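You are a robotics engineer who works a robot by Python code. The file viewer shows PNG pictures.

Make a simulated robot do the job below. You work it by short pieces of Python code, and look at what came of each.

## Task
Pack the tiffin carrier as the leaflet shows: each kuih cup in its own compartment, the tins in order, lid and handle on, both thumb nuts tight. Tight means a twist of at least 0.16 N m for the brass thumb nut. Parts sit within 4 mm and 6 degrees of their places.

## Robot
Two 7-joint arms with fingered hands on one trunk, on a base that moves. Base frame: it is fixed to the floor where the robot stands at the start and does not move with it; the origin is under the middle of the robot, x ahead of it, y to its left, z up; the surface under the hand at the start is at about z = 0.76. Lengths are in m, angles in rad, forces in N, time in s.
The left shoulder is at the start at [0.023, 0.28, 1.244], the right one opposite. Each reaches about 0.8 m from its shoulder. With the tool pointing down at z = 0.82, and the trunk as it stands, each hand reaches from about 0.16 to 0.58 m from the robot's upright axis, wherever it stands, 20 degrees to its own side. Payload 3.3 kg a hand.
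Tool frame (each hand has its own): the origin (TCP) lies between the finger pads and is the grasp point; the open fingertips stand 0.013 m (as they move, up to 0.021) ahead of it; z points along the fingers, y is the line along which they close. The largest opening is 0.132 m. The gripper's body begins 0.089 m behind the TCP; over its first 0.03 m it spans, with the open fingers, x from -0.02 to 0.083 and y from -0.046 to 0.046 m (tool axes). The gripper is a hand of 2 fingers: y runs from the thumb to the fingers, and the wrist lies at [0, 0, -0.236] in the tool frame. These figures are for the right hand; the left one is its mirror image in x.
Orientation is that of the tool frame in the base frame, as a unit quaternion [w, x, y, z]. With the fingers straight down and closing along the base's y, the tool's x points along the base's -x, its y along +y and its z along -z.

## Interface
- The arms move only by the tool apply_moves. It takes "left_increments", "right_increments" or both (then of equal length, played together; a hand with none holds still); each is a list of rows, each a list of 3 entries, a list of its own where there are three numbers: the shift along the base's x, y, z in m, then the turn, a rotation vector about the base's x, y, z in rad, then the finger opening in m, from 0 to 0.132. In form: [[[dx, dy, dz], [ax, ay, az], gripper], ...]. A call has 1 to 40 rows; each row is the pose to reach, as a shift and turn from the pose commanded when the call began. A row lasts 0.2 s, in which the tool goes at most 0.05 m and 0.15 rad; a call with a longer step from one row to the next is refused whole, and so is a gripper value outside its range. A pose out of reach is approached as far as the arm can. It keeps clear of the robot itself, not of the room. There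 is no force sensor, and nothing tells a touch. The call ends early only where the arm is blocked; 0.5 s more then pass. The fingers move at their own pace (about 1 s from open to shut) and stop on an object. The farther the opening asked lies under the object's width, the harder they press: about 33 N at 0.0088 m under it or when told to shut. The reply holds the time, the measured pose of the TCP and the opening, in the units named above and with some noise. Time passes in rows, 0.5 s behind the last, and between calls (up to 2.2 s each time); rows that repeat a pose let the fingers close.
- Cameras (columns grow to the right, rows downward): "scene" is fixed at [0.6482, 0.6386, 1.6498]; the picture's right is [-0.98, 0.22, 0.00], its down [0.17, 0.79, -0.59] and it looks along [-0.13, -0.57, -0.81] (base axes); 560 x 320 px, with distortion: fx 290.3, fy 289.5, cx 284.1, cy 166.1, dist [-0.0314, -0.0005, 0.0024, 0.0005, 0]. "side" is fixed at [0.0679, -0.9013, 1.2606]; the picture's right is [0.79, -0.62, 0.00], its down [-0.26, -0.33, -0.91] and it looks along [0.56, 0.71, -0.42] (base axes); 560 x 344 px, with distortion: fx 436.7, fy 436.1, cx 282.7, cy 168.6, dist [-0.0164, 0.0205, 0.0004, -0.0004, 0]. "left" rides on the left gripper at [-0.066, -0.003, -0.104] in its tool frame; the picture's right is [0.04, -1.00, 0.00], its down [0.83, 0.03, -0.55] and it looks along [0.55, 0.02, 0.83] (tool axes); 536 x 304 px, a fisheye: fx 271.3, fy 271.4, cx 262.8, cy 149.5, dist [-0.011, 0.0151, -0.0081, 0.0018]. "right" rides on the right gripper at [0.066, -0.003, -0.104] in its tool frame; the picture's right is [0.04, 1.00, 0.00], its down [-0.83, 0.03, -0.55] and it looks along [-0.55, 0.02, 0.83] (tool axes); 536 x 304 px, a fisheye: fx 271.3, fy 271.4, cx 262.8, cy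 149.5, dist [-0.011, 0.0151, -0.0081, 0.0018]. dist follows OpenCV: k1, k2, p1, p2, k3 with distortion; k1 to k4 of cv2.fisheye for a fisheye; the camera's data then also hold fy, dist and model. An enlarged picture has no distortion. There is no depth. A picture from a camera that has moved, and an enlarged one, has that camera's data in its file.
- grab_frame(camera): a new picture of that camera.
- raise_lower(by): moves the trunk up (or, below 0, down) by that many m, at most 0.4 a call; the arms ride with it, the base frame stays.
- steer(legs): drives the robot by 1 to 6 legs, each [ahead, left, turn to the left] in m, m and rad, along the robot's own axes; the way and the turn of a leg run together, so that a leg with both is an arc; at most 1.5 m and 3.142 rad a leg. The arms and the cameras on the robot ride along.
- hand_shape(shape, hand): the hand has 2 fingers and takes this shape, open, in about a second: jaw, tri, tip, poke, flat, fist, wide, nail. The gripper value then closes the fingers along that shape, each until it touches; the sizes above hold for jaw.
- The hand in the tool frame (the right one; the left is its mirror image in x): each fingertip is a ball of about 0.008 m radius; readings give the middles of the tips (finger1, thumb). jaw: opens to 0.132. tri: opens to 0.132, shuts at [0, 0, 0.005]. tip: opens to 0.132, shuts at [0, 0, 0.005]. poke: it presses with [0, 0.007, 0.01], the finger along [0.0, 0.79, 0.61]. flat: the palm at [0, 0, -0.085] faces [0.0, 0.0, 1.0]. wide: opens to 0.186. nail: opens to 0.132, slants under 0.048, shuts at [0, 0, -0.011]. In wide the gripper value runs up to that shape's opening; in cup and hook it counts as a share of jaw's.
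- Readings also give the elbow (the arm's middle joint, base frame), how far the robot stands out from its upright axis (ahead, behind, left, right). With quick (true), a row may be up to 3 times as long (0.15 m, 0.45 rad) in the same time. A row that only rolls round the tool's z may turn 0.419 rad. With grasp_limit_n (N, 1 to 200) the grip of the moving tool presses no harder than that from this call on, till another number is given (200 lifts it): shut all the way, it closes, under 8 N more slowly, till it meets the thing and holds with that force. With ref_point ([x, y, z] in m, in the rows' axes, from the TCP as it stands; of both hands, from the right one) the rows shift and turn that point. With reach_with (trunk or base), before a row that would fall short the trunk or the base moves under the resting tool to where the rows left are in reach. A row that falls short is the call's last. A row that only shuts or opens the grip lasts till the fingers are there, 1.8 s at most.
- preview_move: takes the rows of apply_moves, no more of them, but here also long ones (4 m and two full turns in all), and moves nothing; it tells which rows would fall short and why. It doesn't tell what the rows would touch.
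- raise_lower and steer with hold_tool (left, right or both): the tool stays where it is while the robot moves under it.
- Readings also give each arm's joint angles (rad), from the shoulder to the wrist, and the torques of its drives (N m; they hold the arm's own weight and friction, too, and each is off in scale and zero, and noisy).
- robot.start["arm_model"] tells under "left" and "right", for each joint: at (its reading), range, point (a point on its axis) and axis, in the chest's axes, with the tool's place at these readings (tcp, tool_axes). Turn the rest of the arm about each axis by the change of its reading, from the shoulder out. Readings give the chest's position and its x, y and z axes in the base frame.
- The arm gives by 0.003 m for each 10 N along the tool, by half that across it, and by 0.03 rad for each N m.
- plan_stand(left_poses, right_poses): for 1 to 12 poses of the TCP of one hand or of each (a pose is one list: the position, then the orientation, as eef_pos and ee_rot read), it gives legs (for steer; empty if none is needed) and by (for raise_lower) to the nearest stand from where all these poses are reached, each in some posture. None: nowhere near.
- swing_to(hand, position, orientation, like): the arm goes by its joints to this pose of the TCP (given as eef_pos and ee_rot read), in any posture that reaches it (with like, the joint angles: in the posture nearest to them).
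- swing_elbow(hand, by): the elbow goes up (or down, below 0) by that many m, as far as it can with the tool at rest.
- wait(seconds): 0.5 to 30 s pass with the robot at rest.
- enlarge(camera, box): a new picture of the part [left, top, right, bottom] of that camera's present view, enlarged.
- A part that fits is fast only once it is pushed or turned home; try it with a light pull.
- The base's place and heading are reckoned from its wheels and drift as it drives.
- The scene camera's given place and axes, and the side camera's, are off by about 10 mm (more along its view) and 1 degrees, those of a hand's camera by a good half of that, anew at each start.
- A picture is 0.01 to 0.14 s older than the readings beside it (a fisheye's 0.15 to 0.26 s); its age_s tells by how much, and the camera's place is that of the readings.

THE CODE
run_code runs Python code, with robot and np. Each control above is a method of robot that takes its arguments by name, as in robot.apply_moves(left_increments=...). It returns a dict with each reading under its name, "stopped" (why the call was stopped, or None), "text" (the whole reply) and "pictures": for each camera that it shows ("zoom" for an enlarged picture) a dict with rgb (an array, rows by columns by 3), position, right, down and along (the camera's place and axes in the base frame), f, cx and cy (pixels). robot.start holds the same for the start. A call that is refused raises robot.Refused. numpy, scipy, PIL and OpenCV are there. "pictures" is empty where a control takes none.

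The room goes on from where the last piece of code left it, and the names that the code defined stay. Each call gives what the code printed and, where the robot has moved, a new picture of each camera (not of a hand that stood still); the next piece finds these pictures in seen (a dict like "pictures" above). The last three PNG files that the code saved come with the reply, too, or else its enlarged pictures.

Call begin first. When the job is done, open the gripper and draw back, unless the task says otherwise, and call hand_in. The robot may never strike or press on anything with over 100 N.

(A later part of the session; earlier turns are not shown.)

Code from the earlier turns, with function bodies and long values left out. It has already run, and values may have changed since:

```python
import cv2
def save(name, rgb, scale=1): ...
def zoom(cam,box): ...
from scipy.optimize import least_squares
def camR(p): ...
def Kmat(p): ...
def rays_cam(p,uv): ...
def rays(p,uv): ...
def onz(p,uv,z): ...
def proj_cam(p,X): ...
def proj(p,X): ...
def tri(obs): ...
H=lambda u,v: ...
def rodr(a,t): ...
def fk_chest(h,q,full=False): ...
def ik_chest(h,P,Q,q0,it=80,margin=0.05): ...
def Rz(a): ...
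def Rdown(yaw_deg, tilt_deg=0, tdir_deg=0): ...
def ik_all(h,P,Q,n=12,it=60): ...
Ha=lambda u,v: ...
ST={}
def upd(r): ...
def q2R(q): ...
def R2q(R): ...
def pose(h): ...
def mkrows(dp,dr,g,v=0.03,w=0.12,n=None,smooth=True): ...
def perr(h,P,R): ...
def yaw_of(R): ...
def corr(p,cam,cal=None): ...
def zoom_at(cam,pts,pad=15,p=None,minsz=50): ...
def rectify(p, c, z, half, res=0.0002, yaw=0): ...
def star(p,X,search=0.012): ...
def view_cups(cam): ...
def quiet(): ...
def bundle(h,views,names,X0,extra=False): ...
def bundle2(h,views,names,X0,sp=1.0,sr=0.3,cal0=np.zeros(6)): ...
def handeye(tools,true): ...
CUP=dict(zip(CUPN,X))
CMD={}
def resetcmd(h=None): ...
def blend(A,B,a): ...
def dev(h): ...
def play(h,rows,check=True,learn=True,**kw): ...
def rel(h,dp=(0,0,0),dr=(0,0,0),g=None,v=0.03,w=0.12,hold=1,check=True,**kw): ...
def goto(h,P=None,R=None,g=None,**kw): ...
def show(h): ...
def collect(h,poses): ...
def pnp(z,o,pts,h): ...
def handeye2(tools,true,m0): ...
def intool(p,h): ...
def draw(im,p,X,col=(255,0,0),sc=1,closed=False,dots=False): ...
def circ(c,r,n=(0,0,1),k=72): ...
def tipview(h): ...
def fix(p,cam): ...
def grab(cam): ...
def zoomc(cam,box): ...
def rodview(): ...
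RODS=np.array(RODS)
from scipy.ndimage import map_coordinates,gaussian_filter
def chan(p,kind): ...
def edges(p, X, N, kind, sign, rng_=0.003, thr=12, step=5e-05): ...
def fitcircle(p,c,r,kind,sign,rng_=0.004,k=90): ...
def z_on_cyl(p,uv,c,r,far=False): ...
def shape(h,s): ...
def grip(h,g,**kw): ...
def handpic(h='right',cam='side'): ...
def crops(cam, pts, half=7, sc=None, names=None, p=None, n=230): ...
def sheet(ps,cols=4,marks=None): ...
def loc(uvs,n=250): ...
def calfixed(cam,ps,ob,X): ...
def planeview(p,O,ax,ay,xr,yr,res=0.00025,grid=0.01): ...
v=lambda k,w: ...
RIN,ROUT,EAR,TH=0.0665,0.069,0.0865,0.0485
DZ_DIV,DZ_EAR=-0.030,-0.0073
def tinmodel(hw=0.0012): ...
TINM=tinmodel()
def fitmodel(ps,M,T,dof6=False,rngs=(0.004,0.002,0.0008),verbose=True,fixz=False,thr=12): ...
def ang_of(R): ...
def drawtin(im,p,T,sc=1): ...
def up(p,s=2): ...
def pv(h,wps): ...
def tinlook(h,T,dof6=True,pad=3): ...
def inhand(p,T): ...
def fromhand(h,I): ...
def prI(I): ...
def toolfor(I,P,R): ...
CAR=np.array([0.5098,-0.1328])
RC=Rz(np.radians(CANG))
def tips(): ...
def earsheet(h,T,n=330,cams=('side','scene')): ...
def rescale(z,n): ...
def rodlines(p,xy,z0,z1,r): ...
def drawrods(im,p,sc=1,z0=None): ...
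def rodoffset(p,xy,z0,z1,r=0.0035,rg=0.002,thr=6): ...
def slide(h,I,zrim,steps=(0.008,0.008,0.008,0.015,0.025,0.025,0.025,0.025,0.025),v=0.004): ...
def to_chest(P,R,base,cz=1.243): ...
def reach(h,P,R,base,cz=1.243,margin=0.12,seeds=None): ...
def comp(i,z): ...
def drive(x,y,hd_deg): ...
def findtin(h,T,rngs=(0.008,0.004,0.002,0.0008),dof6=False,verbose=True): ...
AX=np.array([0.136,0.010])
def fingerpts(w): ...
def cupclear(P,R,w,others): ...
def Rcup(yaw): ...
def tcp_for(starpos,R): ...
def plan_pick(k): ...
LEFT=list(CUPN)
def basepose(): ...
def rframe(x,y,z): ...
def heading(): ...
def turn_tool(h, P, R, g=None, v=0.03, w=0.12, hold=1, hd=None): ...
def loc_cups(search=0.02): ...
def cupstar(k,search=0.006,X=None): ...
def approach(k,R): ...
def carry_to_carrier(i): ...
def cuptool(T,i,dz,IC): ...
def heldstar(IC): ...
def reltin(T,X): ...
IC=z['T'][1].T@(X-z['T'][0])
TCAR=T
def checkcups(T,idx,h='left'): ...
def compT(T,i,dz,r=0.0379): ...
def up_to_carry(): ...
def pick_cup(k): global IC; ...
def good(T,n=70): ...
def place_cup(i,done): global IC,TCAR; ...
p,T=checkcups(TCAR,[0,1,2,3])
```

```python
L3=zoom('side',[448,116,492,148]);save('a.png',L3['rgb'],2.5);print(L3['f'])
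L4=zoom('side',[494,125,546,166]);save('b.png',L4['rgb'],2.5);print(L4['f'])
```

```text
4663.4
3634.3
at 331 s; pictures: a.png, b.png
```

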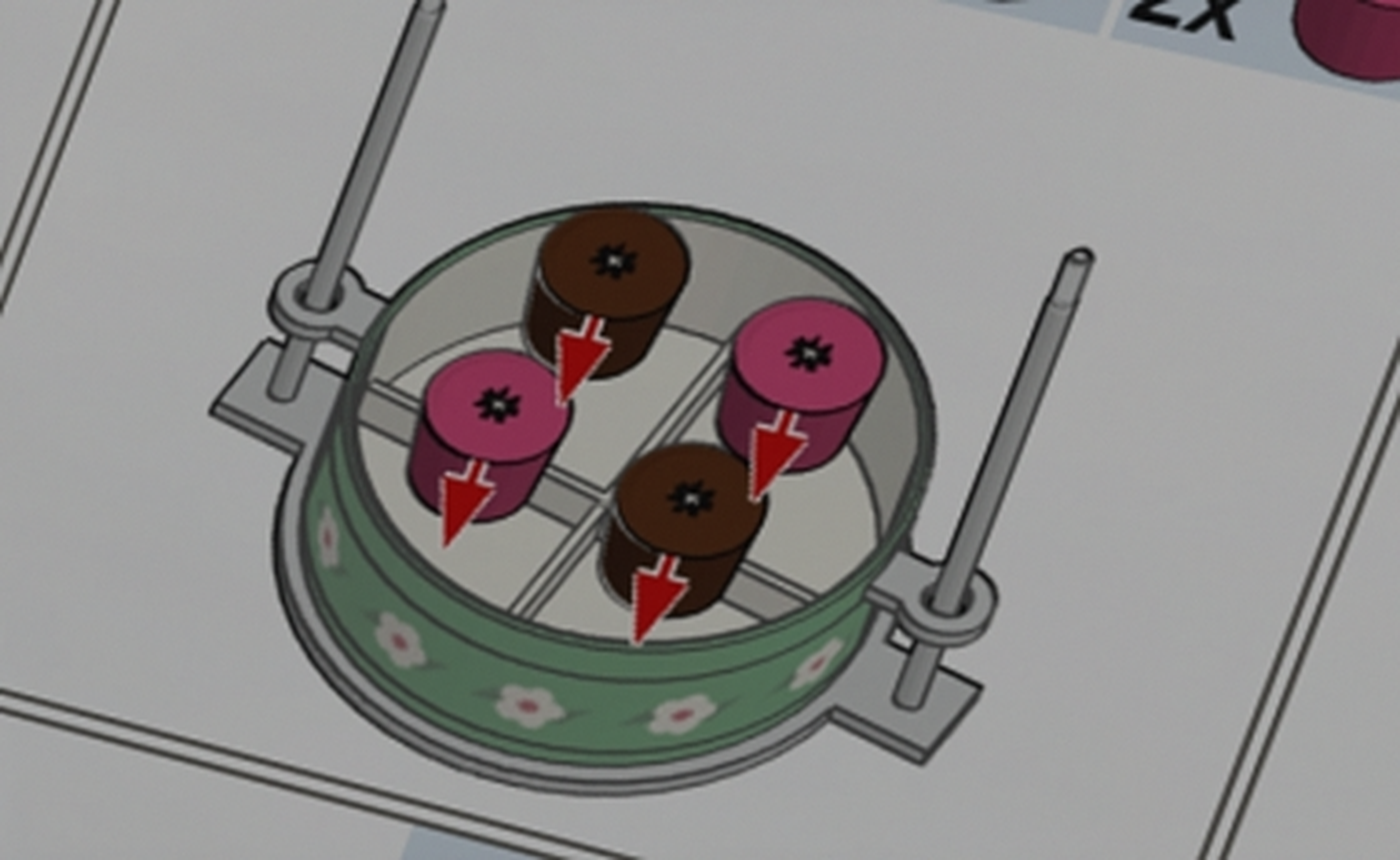

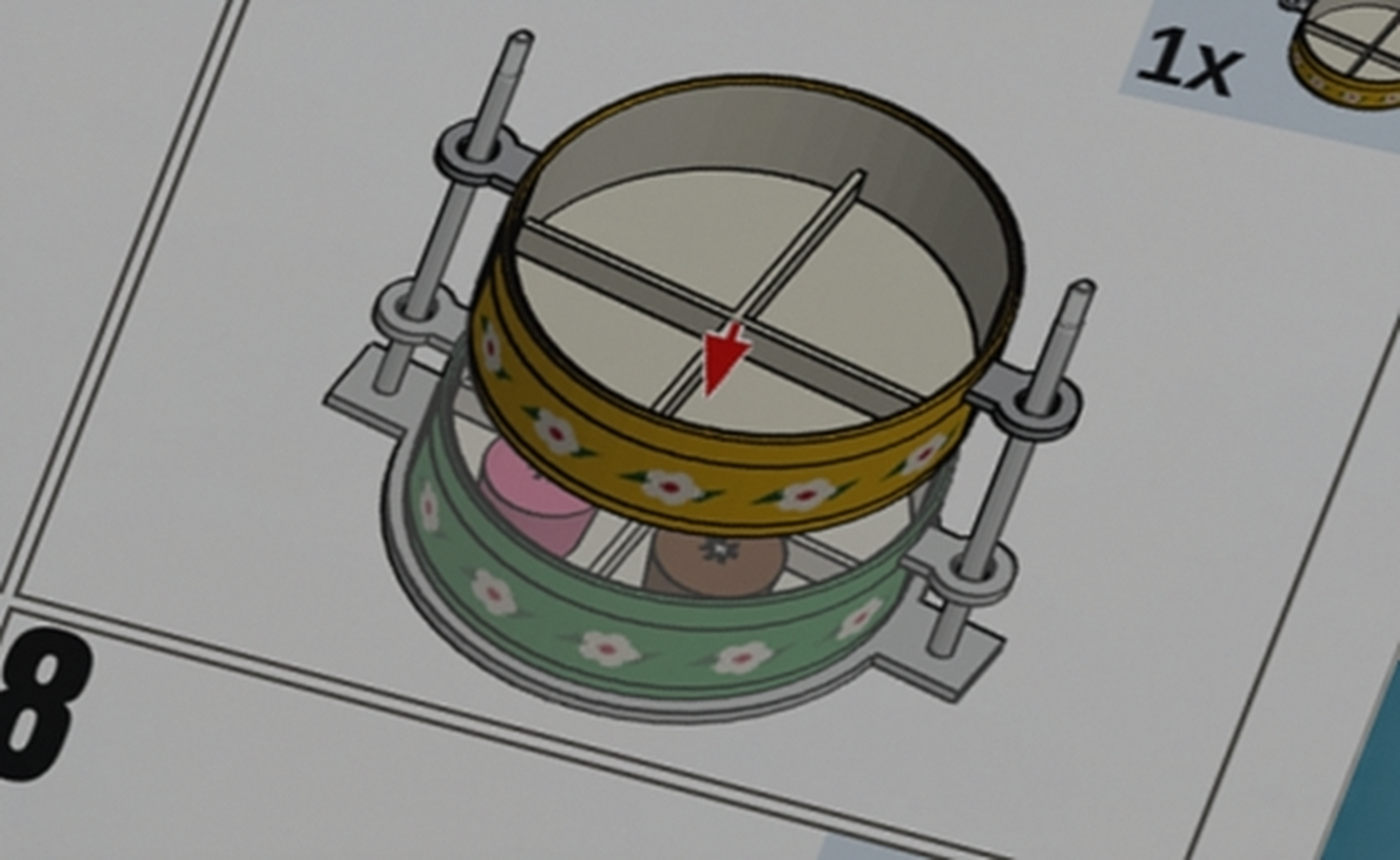

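```python
turn_tool('left',rframe(0.41,0.24,1.02),Rdown(0))
drive(*AX,-34)
yawP=ang_of(TCAR[1])+52
shape('left','wide');grip('left',0.165)
turn_tool('left',np.r_[TCAR[0][:2],1.01],Rdown(yawP),hold=3);show('left')
p,T=findtin('left',TCAR);TCAR=T
def setcar(T):
    global CAR,RC,CANG2
    CAR=T[0][:2].copy();RC=Rz(np.radians(ang_of(T[1])))
setcar(T);ZT=0.948
def tipviews(h='left'):
    return [zoom_at(h,[X],20,minsz=45) for X in tips()]
def tipsheet(zs):
    ims=[]
    for z in zs:
        im=z['rgb'].copy();ims.append(im)
    return np.hstack(ims)
TV=[tipviews()]
goto('left',np.r_[CAR+0.05*np.array([np.cos(np.radians(yawP)),np.sin(np.radians(yawP))]),0.99],hold=3);p,T2=findtin('left',TCAR);TV.append(tipviews())
save('a.png',np.vstack([tipsheet(z) for z in TV]))
def orig2now(X):
    dth=np.radians(ang_of(TCAR[1])+51.7);return np.r_[Rz(dth)[:2,:2]@(np.array(X[:2])-[0.5098,-0.1328])+TCAR[0][:2],X[2:]]
Y=orig2now([0.548,0.147,0.81]);print(Y)
print(pv('left',[(np.r_[Y[:2],1.01],Rdown(56)),(np.r_[Y[:2],0.80],Rdown(56)),(np.r_[Y[:2],1.015],Rdown(56)),(np.r_[CAR,1.015],Rdown(yawP)),(np.r_[CAR,0.85],Rdown(yawP))]))
```

```text
base [0.1341, 0.0085, -0.595] [0.485, 0.311, 0.454, 0.628]
left cmd [ 0.5034 -0.1443  1.0095] yaw -1.9 z [ 0.     0.001 -1.   ] dev [-0.9  0.2 -0.5] [ 0.06 -0.    0.08] w 0.1652 q [ 2.08  0.01 -2.03  1.56 -1.12  0.5  -1.03] chest z 1.243
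fit [ 0.5038 -0.1436  0.8159] ang -53.87 tilt [0. 0.] inl 225/232 med 0.07
fit [ 0.5046 -0.1441  0.8161] ang -53.87 tilt [0. 0.] inl 218/232 med 0.06
[0.5525 0.1346 0.81  ]
every row is in reach
at 345 s; pictures: scene, right, left, side, a.png
```

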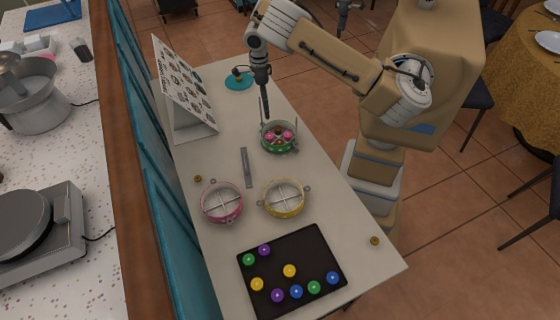

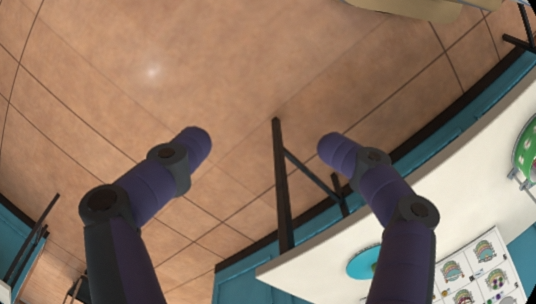

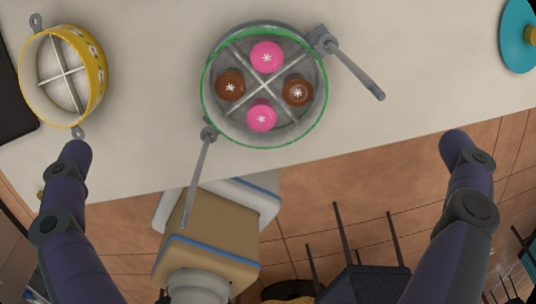

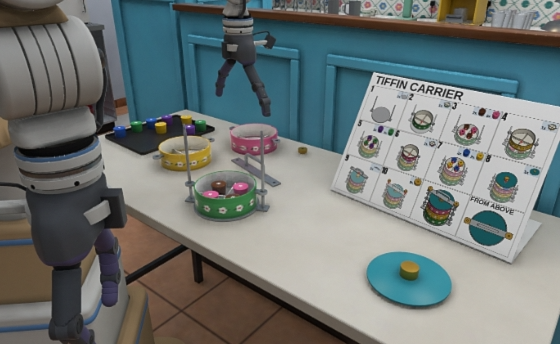

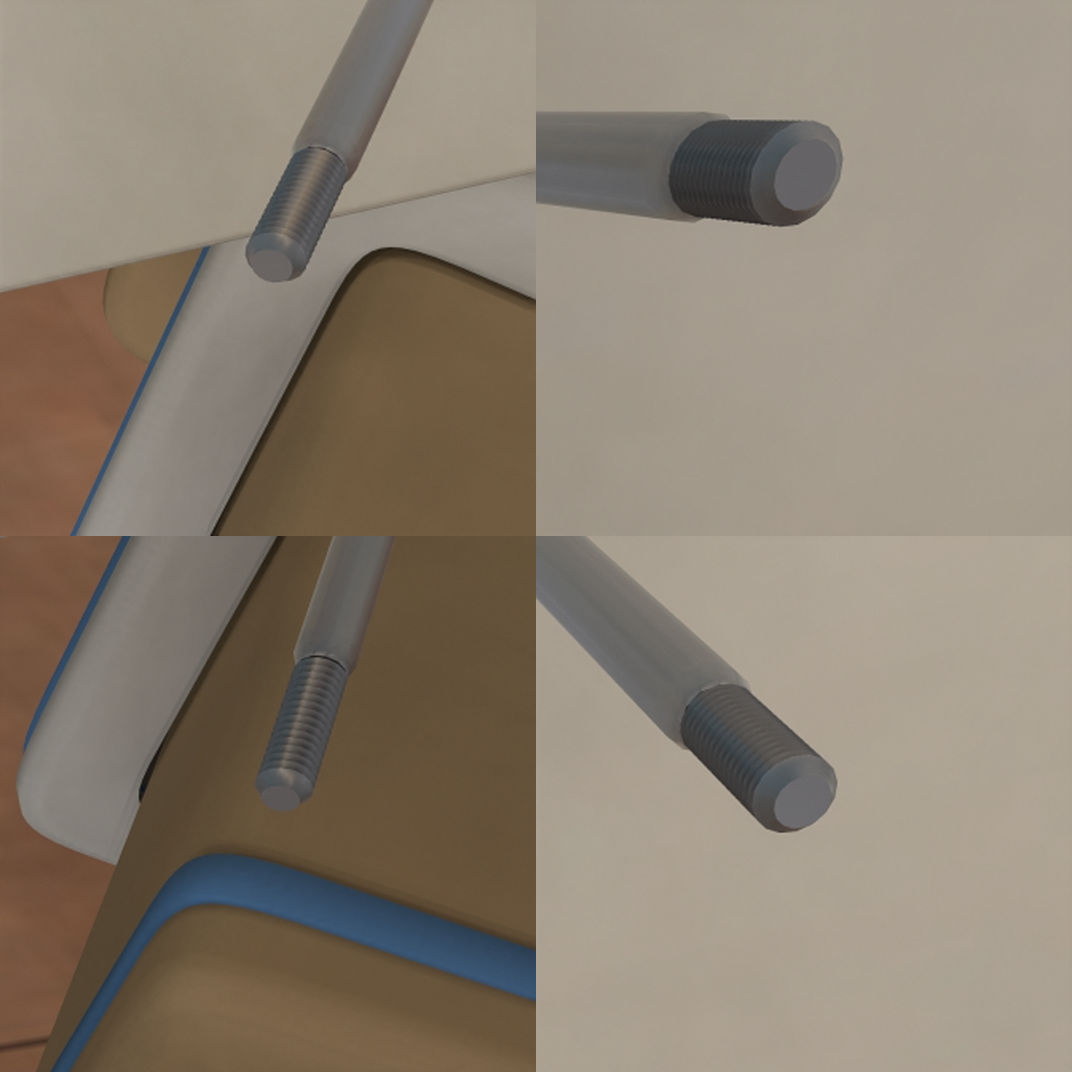

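```python
def solve_tips(zs,uvs,half=0.0866):
    def res(x):
        return np.concatenate([proj(z,np.r_[x[:2]+s*half*np.array([np.cos(x[3]),np.sin(x[3])]),x[2]])[0]-u for z,u,s in zip(zs,uvs,(-1,1))])
    s=least_squares(res,np.r_[CAR,0.948,np.radians(ang_of(RC))],x_scale=1e-3);print('tips',s.x[:3],np.degrees(s.x[3]).round(2));return s.x
x0=solve_tips(TV[0],[(273,266),(269,175)]);x1=solve_tips(TV[1],[(280,261),(266,267)])
print('tin',TCAR[0],ang_of(TCAR[1]),T2[0],ang_of(T2[1]))
turn_tool('left',np.r_[CAR,1.02],Rdown(yawP))
turn_tool('left',np.r_[Y[:2],1.0],Rdown(56));goto('left',np.r_[Y[:2],0.92],hold=3)
p,TY=findtin('left',(Y,Rz(np.radians(4))));show('left')
im=up(p,1.5);drawtin(im,p,TY,1.5);save('a.png',im)
```

```text
tips [ 0.5043 -0.1435  0.9488] -53.65
tips [ 0.5046 -0.144   0.9491] -53.78
tin [ 0.5038 -0.1436  0.8159] -53.86886484690552 [ 0.5046 -0.1441  0.8161] -53.8699249946009
fit [0.5537 0.1336 0.8091] ang 4.54 tilt [0. 0.] inl 220/232 med 0.06
left cmd [0.5528 0.1348 0.9195] yaw 56.1 z [ 0.001  0.    -1.   ] dev [ 1.3  1.  -2.3] [ 0.04 -0.07  0.14] w 0.1652 q [ 2.02  0.97 -2.24  2.33 -1.19 -0.03 -0.3 ] chest z 1.241
at 350 s; pictures: scene, left, side, a.png
```

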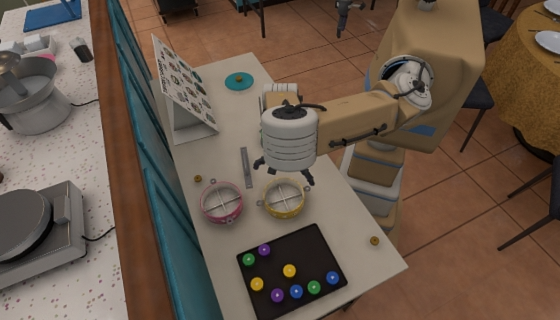

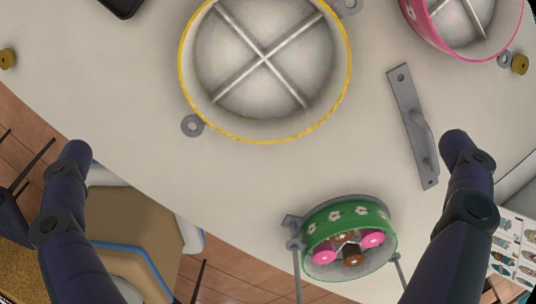

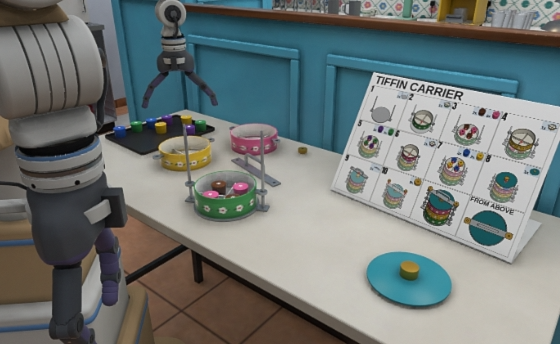

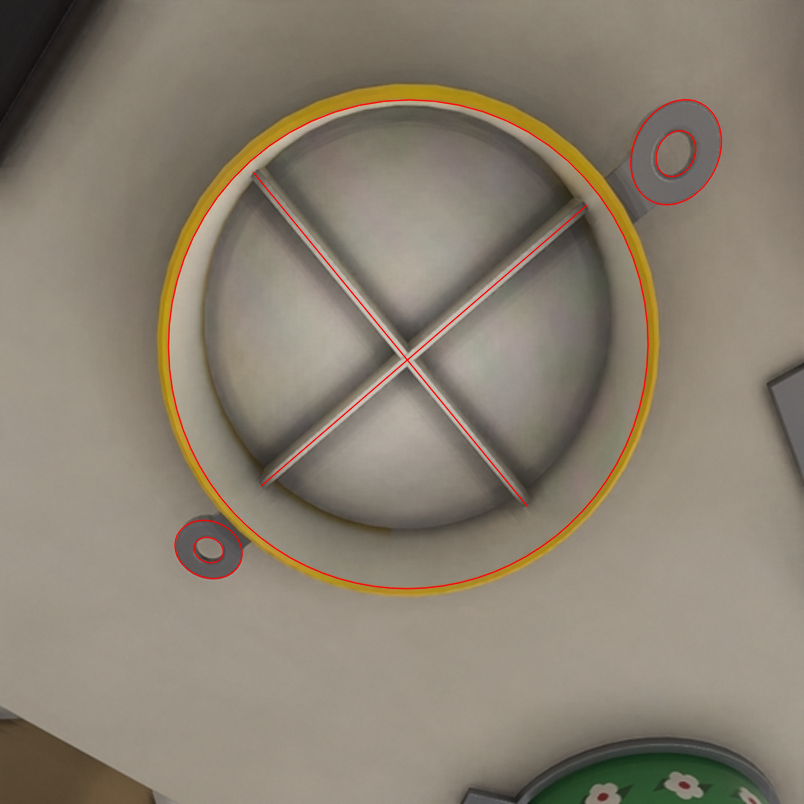

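```python
CAR=(x0[:2]+x1[:2])/2;RC=Rz((x0[3]+x1[3])/2);ZT=0.9488
def grab_tin(h,T,yaw):
    goto(h,np.r_[T[0][:2],0.835],Rdown(yaw),v=0.02,hold=3)
    p,T=findtin(h,T,(0.003,0.0015,0.0008));good(T,150)
    goto(h,T[0]-[0,0,0.0085],v=0.008,hold=3,learn=False)
    p,T=findtin(h,T,(0.003,0.0015,0.0008));prI(inhand(p,T))
    grip(h,0.146,grasp_limit_n=20);grip(h,0.125);grip(h,0.125);print(ST[h+'_gripper_width'],ST[h+'_fingertips'])
    p,T=tinlook(h,T);I=inhand(p,T);prI(I)
    rel(h,[0,0,0.02],v=0.006,hold=3)
    p,T=tinlook(h,fromhand(h,I));I=inhand(p,T);prI(I)
    return p,T,I
p,T,I=grab_tin('left',TY,56.5)
im=up(p,1.5);drawtin(im,p,T,1.5);save('a.png',im)
```

```text
fit [0.5542 0.1332 0.8083] ang 4.57 tilt [0. 0.] inl 218/232 med 0.07
fit [0.5543 0.1345 0.8073] ang 4.51 tilt [0. 0.] inl 225/232 med 0.08
in hand [-0.43  0.88 -7.31] ang -128.02 tilt [0.02 0.01]
0.1298 [[0.0004, 0.0743, 0.0038], [0.0002, -0.0771, 0.0041]]
fit [0.5548 0.1332 0.8071] ang 4.05 tilt [-0.02 -0.37] inl 224/229 med 0.06
in hand [ 0.11 -0.34 -6.74] ang -127.55 tilt [ 0.36 -0.32]
fit [0.555  0.1324 0.8268] ang 4.04 tilt [ 0.3  -0.39] inl 224/230 med 0.06
in hand [ 0.12 -0.27 -6.34] ang -127.53 tilt [ 0.22 -0.5 ]
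at 358 s; pictures: scene, left, side, a.png
```

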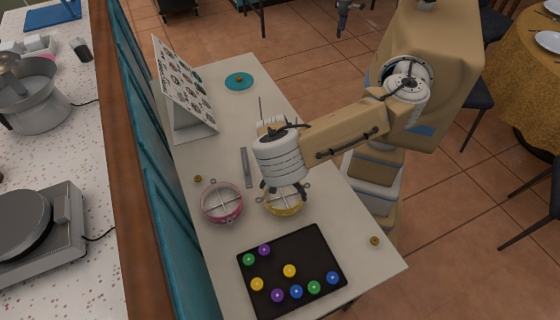

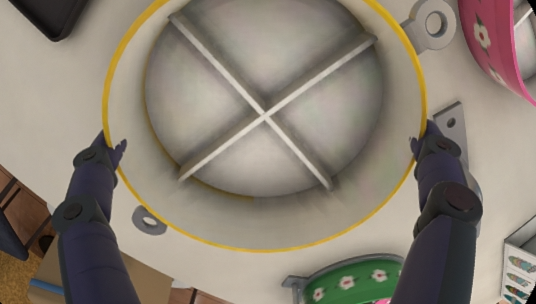

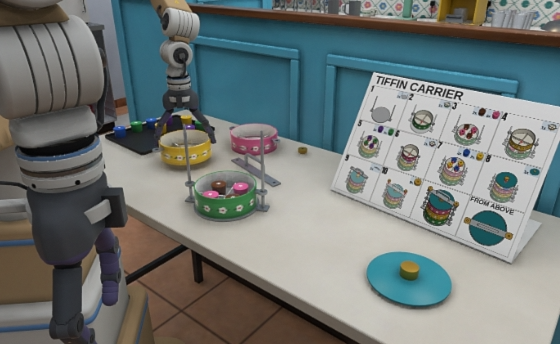

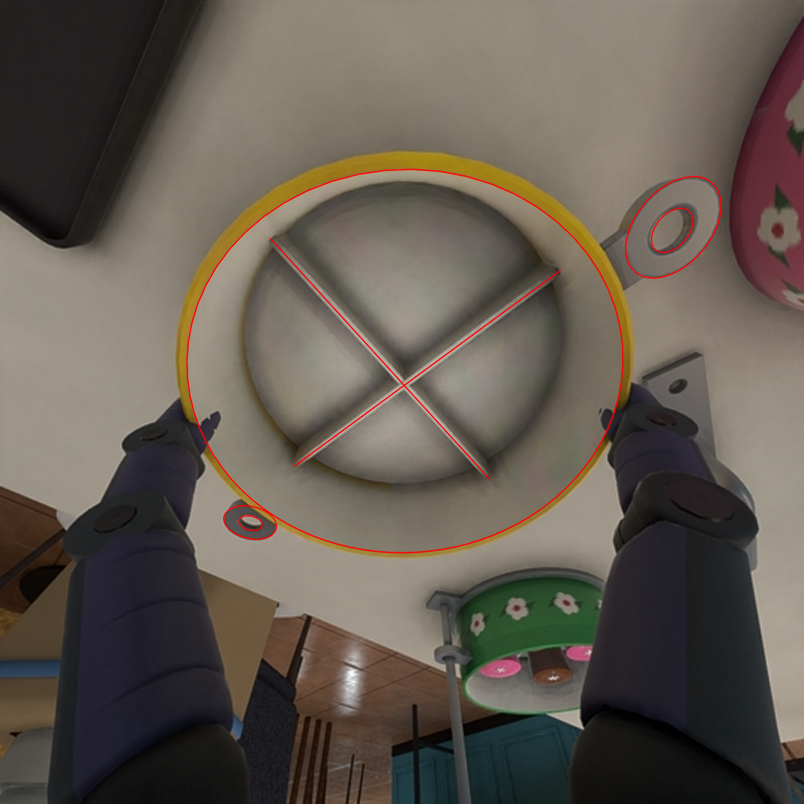

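```python
def hover_tin(h,I):
    goto(h,[*CMD[h][0][:2],1.012],v=0.02)
    P,R=toolfor(I,[*CAR,1.018],RC);turn_tool(h,P,R,v=0.02,w=0.07,hold=3)
    p,T=tinlook(h,fromhand(h,I));I=inhand(p,T);prI(I)
    goto(h,*toolfor(I,[*CAR,ZT+0.019],RC),v=0.01,hold=3);show(h)
    p,T=tinlook(h,fromhand(h,I));I=inhand(p,T);prI(I)
    return p,T,I
p,T,I=hover_tin('left',I)
def hovercheck(h,T):
    ims=[]
    for X,s in zip(tips(),(-1,1)):
        z=zoom_at(h,[X+[0,0,0.012],X-[0,0,0.05]],22);im=z['rgb'].copy();drawrods(im,z,1,0.85);drawtin(im,z,T);ims.append(im)
        o=rodoffset(z,X[:2],0.895,0.927)
        if o is not None:
            ear=(T[0]+T[1]@[s*EAR,0,DZ_EAR]);print('rod',s,'dir',o[0].round(2),'rod minus ear %.2f mm'%(1000*(o[1]+o[0][:2]@(X[:2]-ear[:2]))),'r %.4f'%o[2],np.round(o[3],4))
    sd=[q['rgb'] for q in crops('side',SIDETIPS,n=536)]
    return np.vstack([np.hstack(ims),np.hstack([s[100:400] for s in sd])])
SIDETIPS=[RODS[2],RODS[3]]
save('a.png',hovercheck('left',T))
```

```text
fit [ 0.5036 -0.143   1.0172] ang -54.01 tilt [ 0.27 -0.61] inl 221/228 med 0.06
in hand [ 0.1  -0.17 -5.74] ang -127.32 tilt [-0.01 -1.04]
left cmd [ 0.5046 -0.1436  0.9623] yaw -1.0 z [-0.    -0.019 -1.   ] dev [0.4 0.8 1.5] [-0.19  0.1   0.1 ] w 0.1299 q [ 1.99  0.03 -2.08  1.6  -1.04  0.38 -0.99] chest z 1.2433
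fit [ 0.5048 -0.1434  0.9686] ang -53.62 tilt [0.12 0.1 ] inl 216/228 med 0.05
in hand [ 0.08 -0.18 -5.67] ang -127.32 tilt [-0.08 -1.06]
rod 1 dir [ 0.99 -0.13  0.  ] rod minus ear -0.29 mm r 0.0030 [0.     0.0006]
at 367 s; pictures: scene, left, side, a.png
```

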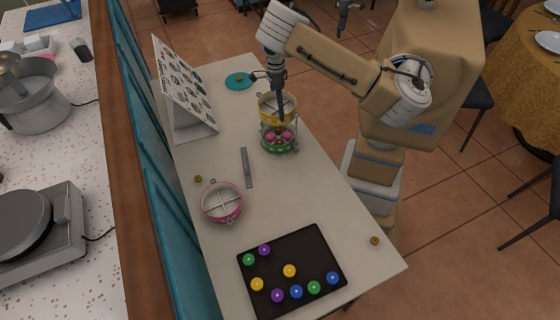

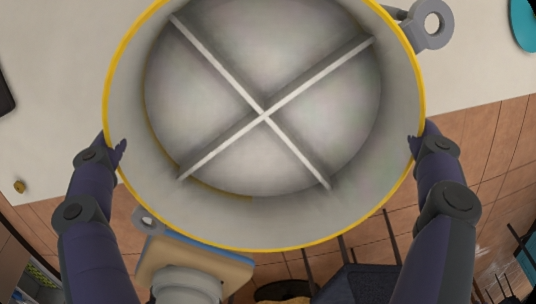

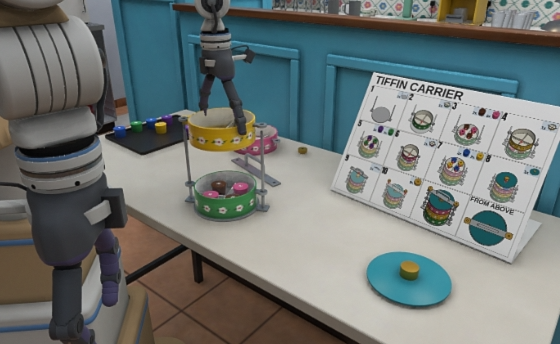

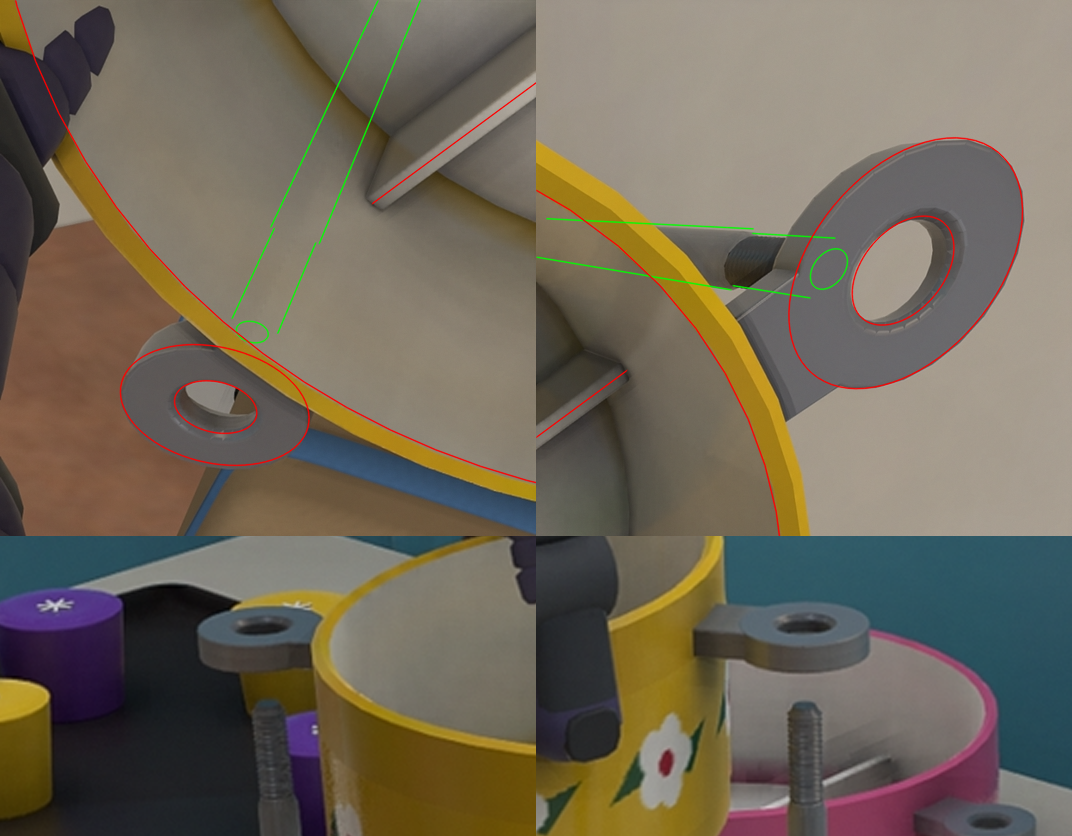

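```python
def thread_steps(h,I,steps=(0.005,0.004,0.004,0.003)):
    for dz in steps:
        rel(h,[0,0,-dz],v=0.002,hold=1)
        p,T=tinlook(h,fromhand(h,I));I2=inhand(p,T);prI(I2)
        if np.linalg.norm(I2[0]-I[0])>0.0012 or np.linalg.norm(I2[1][:2,2]-I[1][:2,2])>0.02: print('MOVED');break
    ims=[rescale(zoom_at(h,[X],28),380)['rgb'] for X in tips()]
    sd=[q['rgb'] for q in crops('side',SIDETIPS,n=380)]
    save('a.png',np.vstack([np.hstack(ims),np.hstack(sd)]))
    return p,T,I2
p,T,I=thread_steps('left',I)
```

```text
fit [ 0.5046 -0.1433  0.9633] ang -53.66 tilt [0.16 0.02] inl 221/228 med 0.06
in hand [ 0.05 -0.17 -5.66] ang -127.30 tilt [-0.1  -1.11]
fit [ 0.5051 -0.1437  0.959 ] ang -53.65 tilt [0.12 0.04] inl 218/228 med 0.06
in hand [ 0.07 -0.18 -5.68] ang -127.31 tilt [-0.08 -1.11]
fit [ 0.505  -0.1428  0.9553] ang -53.66 tilt [-0.01  0.04] inl 217/228 med 0.06
in hand [ 0.08 -0.18 -5.66] ang -127.30 tilt [ 0.05 -1.11]
fit [ 0.5044 -0.1432  0.9529] ang -53.67 tilt [0.24 0.  ] inl 218/228 med 0.06
in hand [ 0.06 -0.21 -5.63] ang -127.30 tilt [-0.18 -1.13]
at 370 s; pictures: scene, left, side, a.png
```

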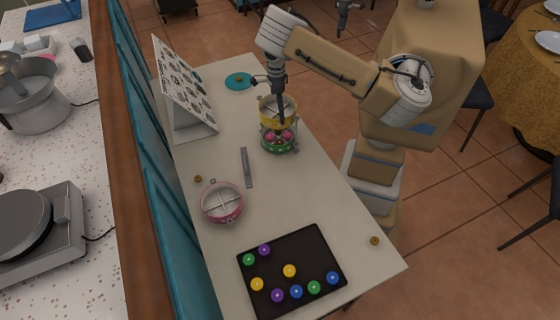

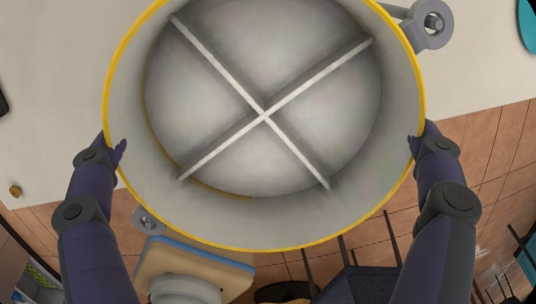

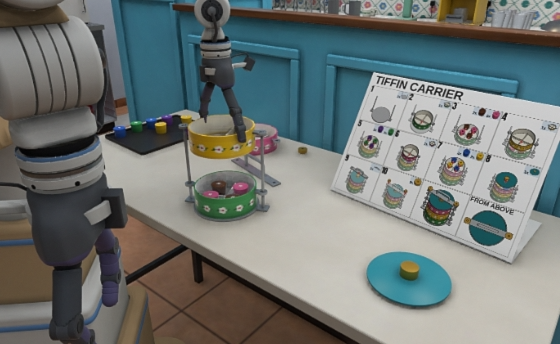

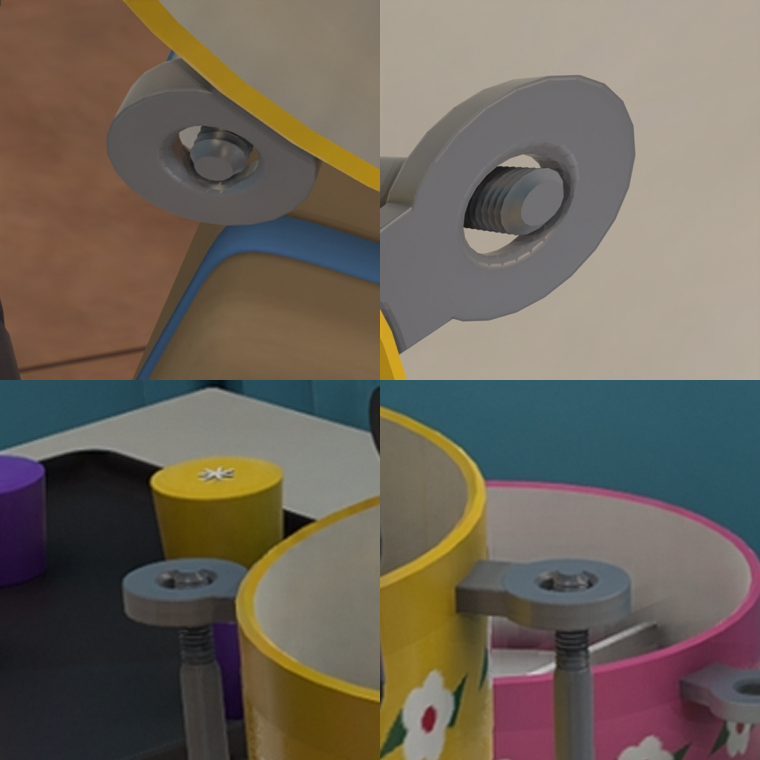

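```python
p,T=slide('left',I,0.8665);I=inhand(p,T)
def seat(h,I,n=6):
    for i in range(n):
        rel(h,[0,0,-0.0013],hold=2)
        p=zoom_at(h,circ(fromhand(h,I)[0],0.098),3);T=fitmodel(p,TINM,fromhand(h,I),True,verbose=False);I2=inhand(p,T);print(T[0],end=' ');prI(I2)
        if I2[0][2]-I[0][2]<-0.00025: print('touch');break
    return p,T
p,T=seat('left',I)
save('a.png',zoom_at('side',[np.r_[0.5098,-0.1328,0.76],np.r_[0.5098,-0.1328,0.88]],42)['rgb'],2)
```

```text
[ 0.5047 -0.1435  0.9447] ang -53.68 in hand [ 0.07 -0.21 -5.64] ang -127.29 tilt [ 0.01 -1.12]
[ 0.5049 -0.1434  0.9361] ang -53.68 in hand [ 0.1  -0.19 -5.65] ang -127.28 tilt [-0.   -1.15]
[ 0.5049 -0.144   0.9283] ang -53.73 in hand [ 0.08 -0.23 -5.61] ang -127.29 tilt [-0.06 -1.13]
[ 0.5049 -0.1436  0.9134] ang -53.68 in hand [ 0.07 -0.21 -5.6 ] ang -127.29 tilt [-0.05 -1.16]
[ 0.5044 -0.1434  0.8881] ang -53.69 in hand [ 0.08 -0.2  -5.51] ang -127.29 tilt [-0.04 -1.17]
[ 0.5051 -0.1439  0.8667] ang -53.73 in hand [ 0.08 -0.22 -5.53] ang -127.26 tilt [-0.1  -1.22]
[ 0.5046 -0.1433  0.8661] in hand [ 0.07 -0.22 -5.5 ] ang -127.29 tilt [-0.07 -1.18]
[ 0.5043 -0.1434  0.8646] in hand [ 0.07 -0.22 -5.51] ang -127.27 tilt [-0.05 -1.2 ]
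[ 0.5047 -0.1434  0.8635] in hand [ 0.08 -0.24 -5.49] ang -127.26 tilt [-0.04 -1.19]
[ 0.5048 -0.1438  0.8617] in hand [ 0.07 -0.19 -5.48] ang -127.26 tilt [ 0.02 -1.19]
[ 0.5051 -0.1437  0.8604] in hand [ 0.07 -0.21 -5.47] ang -127.27 tilt [ 0.23 -1.23]
[ 0.5051 -0.1436  0.8598] in hand [ 0.05 -0.25 -5.74] ang -127.27 tilt [ 0.23 -1.25]
at 381 s; pictures: scene, left, side, a.png
```

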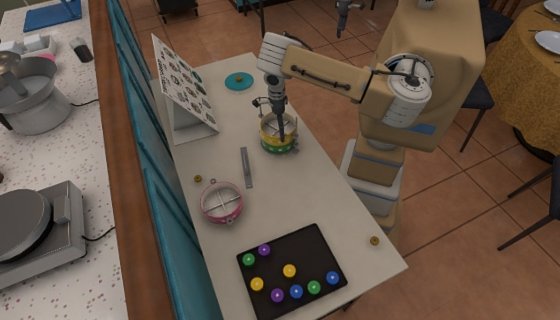

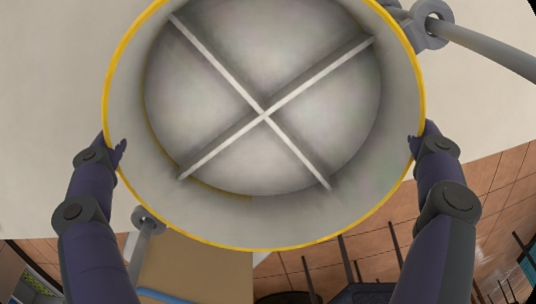

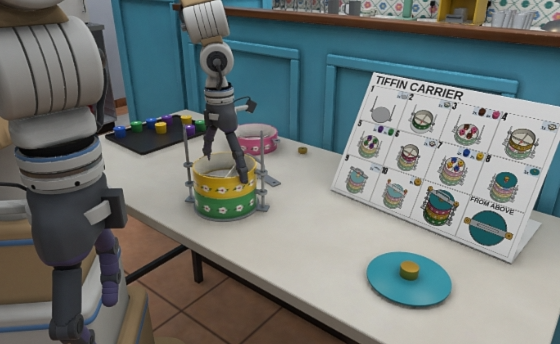

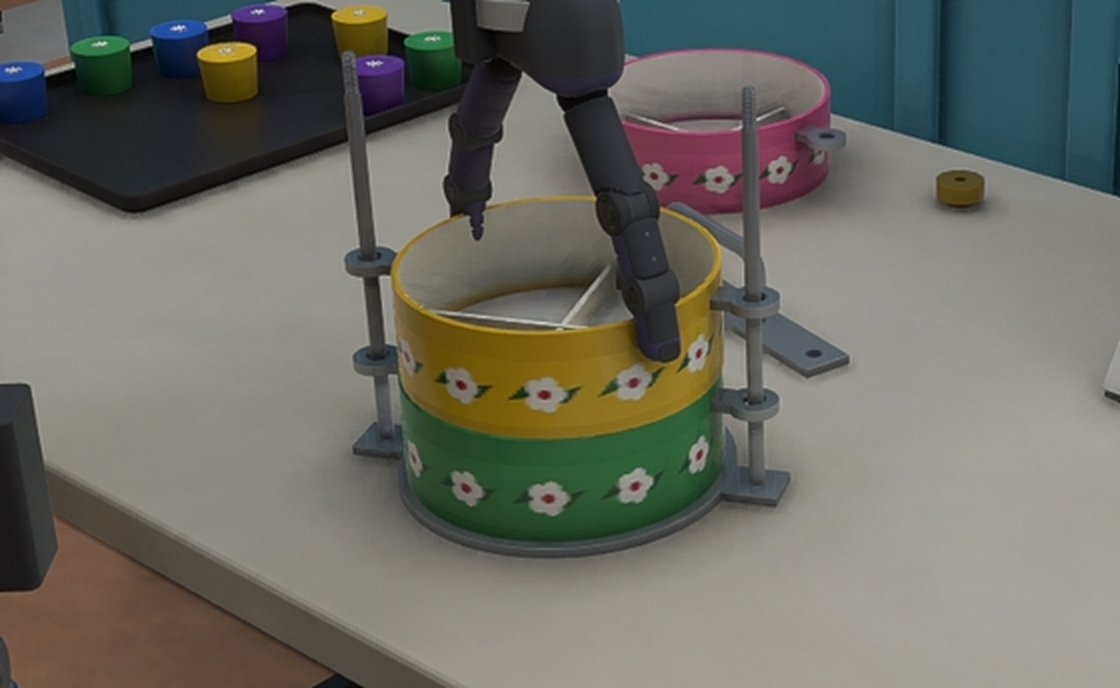

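```python
def release_tin(h,T):
    grip(h,0.145);grip(h,0.16)
    p,T=tinlook(h,T)
    rel(h,[0,0,0.04],v=0.01,hold=0);goto(h,[*CMD[h][0][:2],1.01],v=0.025,hold=3)
    p,T=findtin(h,T);return p,T
p,TCAR=release_tin('left',T)
shape('left','jaw');grip('left',0.05)
def place_cup(i,done):
    global TCAR,IC
    carry_to_carrier(i)
    turn_tool('left',*cuptool(TCAR,i,1.005-TCAR[0][2],IC),hold=3)
    p,T=findtin('left',TCAR);good(T,60);assert abs(T[0][2]-TCAR[0][2])<0.004 and abs(ang_of(T[1])-ang_of(TCAR[1]))<3;TCAR=T
    goto('left',*cuptool(TCAR,i,0.05,IC),hold=3,v=0.02);p,T=findtin('left',TCAR,(0.003,0.0015,0.0008));good(T);TCAR=T
    z,X,d,n0=heldstar(IC);print('in hand shift',d.round(2));assert np.linalg.norm(d)<1.5;IC=z['T'][1].T@(X-z['T'][0])
    goto('left',*cuptool(TCAR,i,-0.008,IC),hold=3,v=0.008,learn=False);p,T=findtin('left',TCAR,(0.003,0.0015,0.0008));good(T)
    z,X,d,n0=heldstar(IC);print('rel',reltin(T,X).round(1));TCAR=T
    e=compT(T,i,-0.0135)-X;assert np.linalg.norm(e[:2])<0.003
    rel('left',e,v=0.002,hold=2)
    for j in range(4):
        p,T=findtin('left',TCAR,(0.002,0.0008),verbose=False);z,X,d,n1=heldstar(IC);r_=reltin(T,X);print(' step',(n1-n0).round(4),r_.round(1))
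        if (np.linalg.norm(n1-n0)>0.0012 and r_[2]<-13.3) or np.linalg.norm(n1-n0)>0.005 or r_[2]<-15.0: break
        rel('left',[0,0,-0.0012],hold=2)
    grip('left',0.042)
    rel('left',[0,0,0.02],v=0.005,hold=0,learn=False);rel('left',[0,0,0.045],v=0.015,hold=3)
    p,T=checkcups(TCAR,done+[i]);TCAR=T
    return p
z=pick_cup('purple1');p=place_cup(1,[]);quiet()
```

```text
fit [ 0.5056 -0.1432  0.8605] ang -53.70 tilt [-0.25 -0.18] inl 222/232 med 0.05
fit [ 0.5045 -0.1429  0.8618] ang -53.58 tilt [0. 0.] inl 209/232 med 0.07
purple1 yaw 20 clear 0.026 heading -8.1
base [0.1301, 0.0089, -0.132] [0.466, 0.3, 0.457, 0.628]
cups seen 6 shift [ 2.5 -4.5 -0.8] rot -0.38 res max 0.07
refine [-0.2  2.   0. ]
at grasp [ 0.9 -1.   0. ]
closed [-1.   1.1  0. ] 0.0313 IC [-1.7474  0.2939 -2.6101]
lifted [-4.19 -0.98  0.  ]
Traceback (most recent call last):
  File "code62", line 28, in <module>
    z=pick_cup('purple1');p=place_cup(1,[]);quiet()
  File "code52", line 21, in pick_cup
    z,X,d,n=heldstar(IC);print('lifted',d.round(2));assert np.linalg.norm(d)<1.5
                                                           ^^^^^^^^^^^^^^^^^^^^^
AssertionError
at 404 s; pictures: scene, right, left, side, 934_zoom.png, 938_zoom.png, 942_zoom.png
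```

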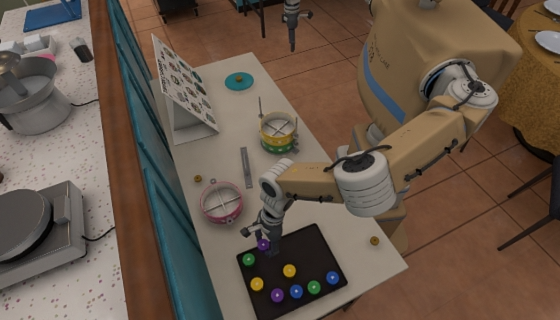

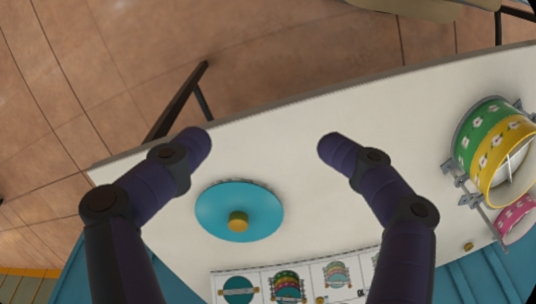

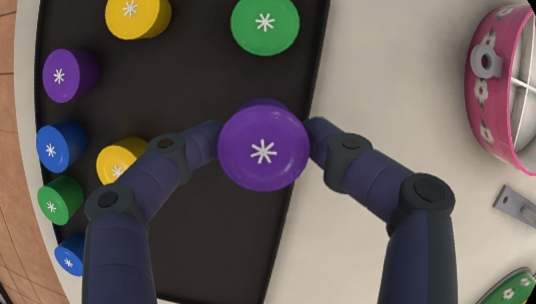

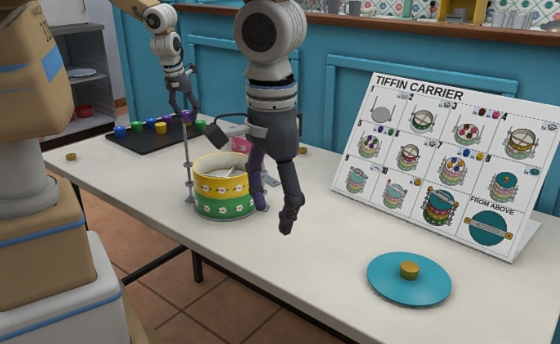

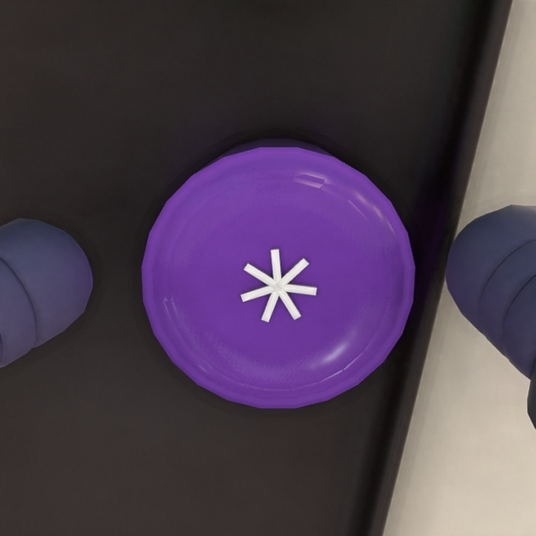

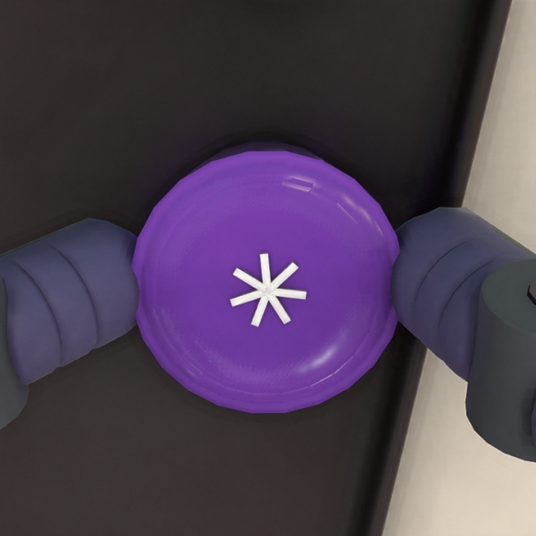

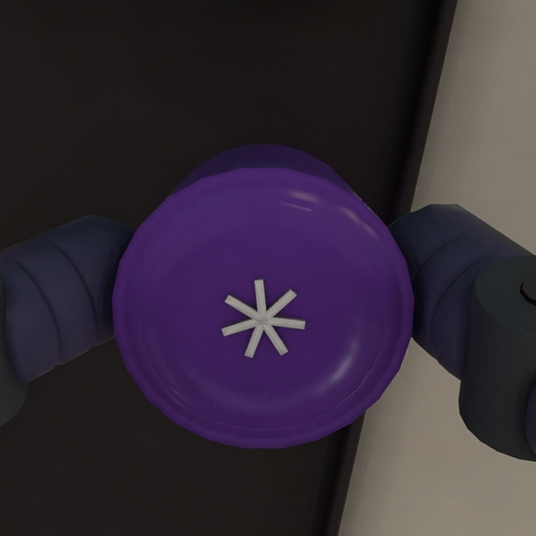

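```python
def cupfit(z,X0,verbose=True):
    # top edge (r 18 mm) and star give the cup's place along the view
    u=star(z,X0,0.008);d=rays(z,u)[0]
    g=chan(z,'sat');best=None
    ang=np.linspace(0,2*np.pi,72,endpoint=False);N=np.c_[np.cos(ang),np.sin(ang),0*ang]
    for zz in np.arange(X0[2]-0.006,X0[2]+0.016,0.0002):
        X=onz(z,u,zz)[0];C=X-[0,0,0.0011]
        a_=proj(z,C+N*0.0175);b_=proj(z,C+N*0.0185)
        sc=np.median(map_coordinates(g,a_.T[::-1],order=1)-map_coordinates(g,b_.T[::-1],order=1))
        if best is None or sc>best[0]: best=(sc,X)
    return best[1],best[0]
for i in range(2):
    Xp=CMD['left'][0]+CMD['left'][1]@IC;z=zoom_at('left',circ(Xp,0.03),5);X,sc=cupfit(z,Xp)
    print(z['T'][1].T@(X-z['T'][0])*1000,sc,(X-Xp)*1000,ST['left_gripper_width'],ST['left_fingertips']);upd(robot.wait(seconds=1))
zs=zoom_at('side',[Xp-[0,0,0.04],Xp+[0,0,0.04]],5);zc=zoom_at('scene',[Xp-[0,0,0.04],Xp+[0,0,0.04]],5)
save('a.png',np.vstack([zs['rgb'],zc['rgb']]),1.5)
```

```text
[-1.2019  0.7344 -8.9103] 103.924736 [-1.8332  0.04    6.    ] 0.0304 [[-0.0002, 0.0229, 0.0048], [0.0, -0.0218, 0.0036]]
[-1.3549  0.7275 -9.1266] 103.85248 [-1.7996  0.0426  6.2   ] 0.0304 [[-0.0002, 0.0229, 0.0048], [0.0, -0.0218, 0.0036]]
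at 406 s; pictures: scene, side, a.png
```

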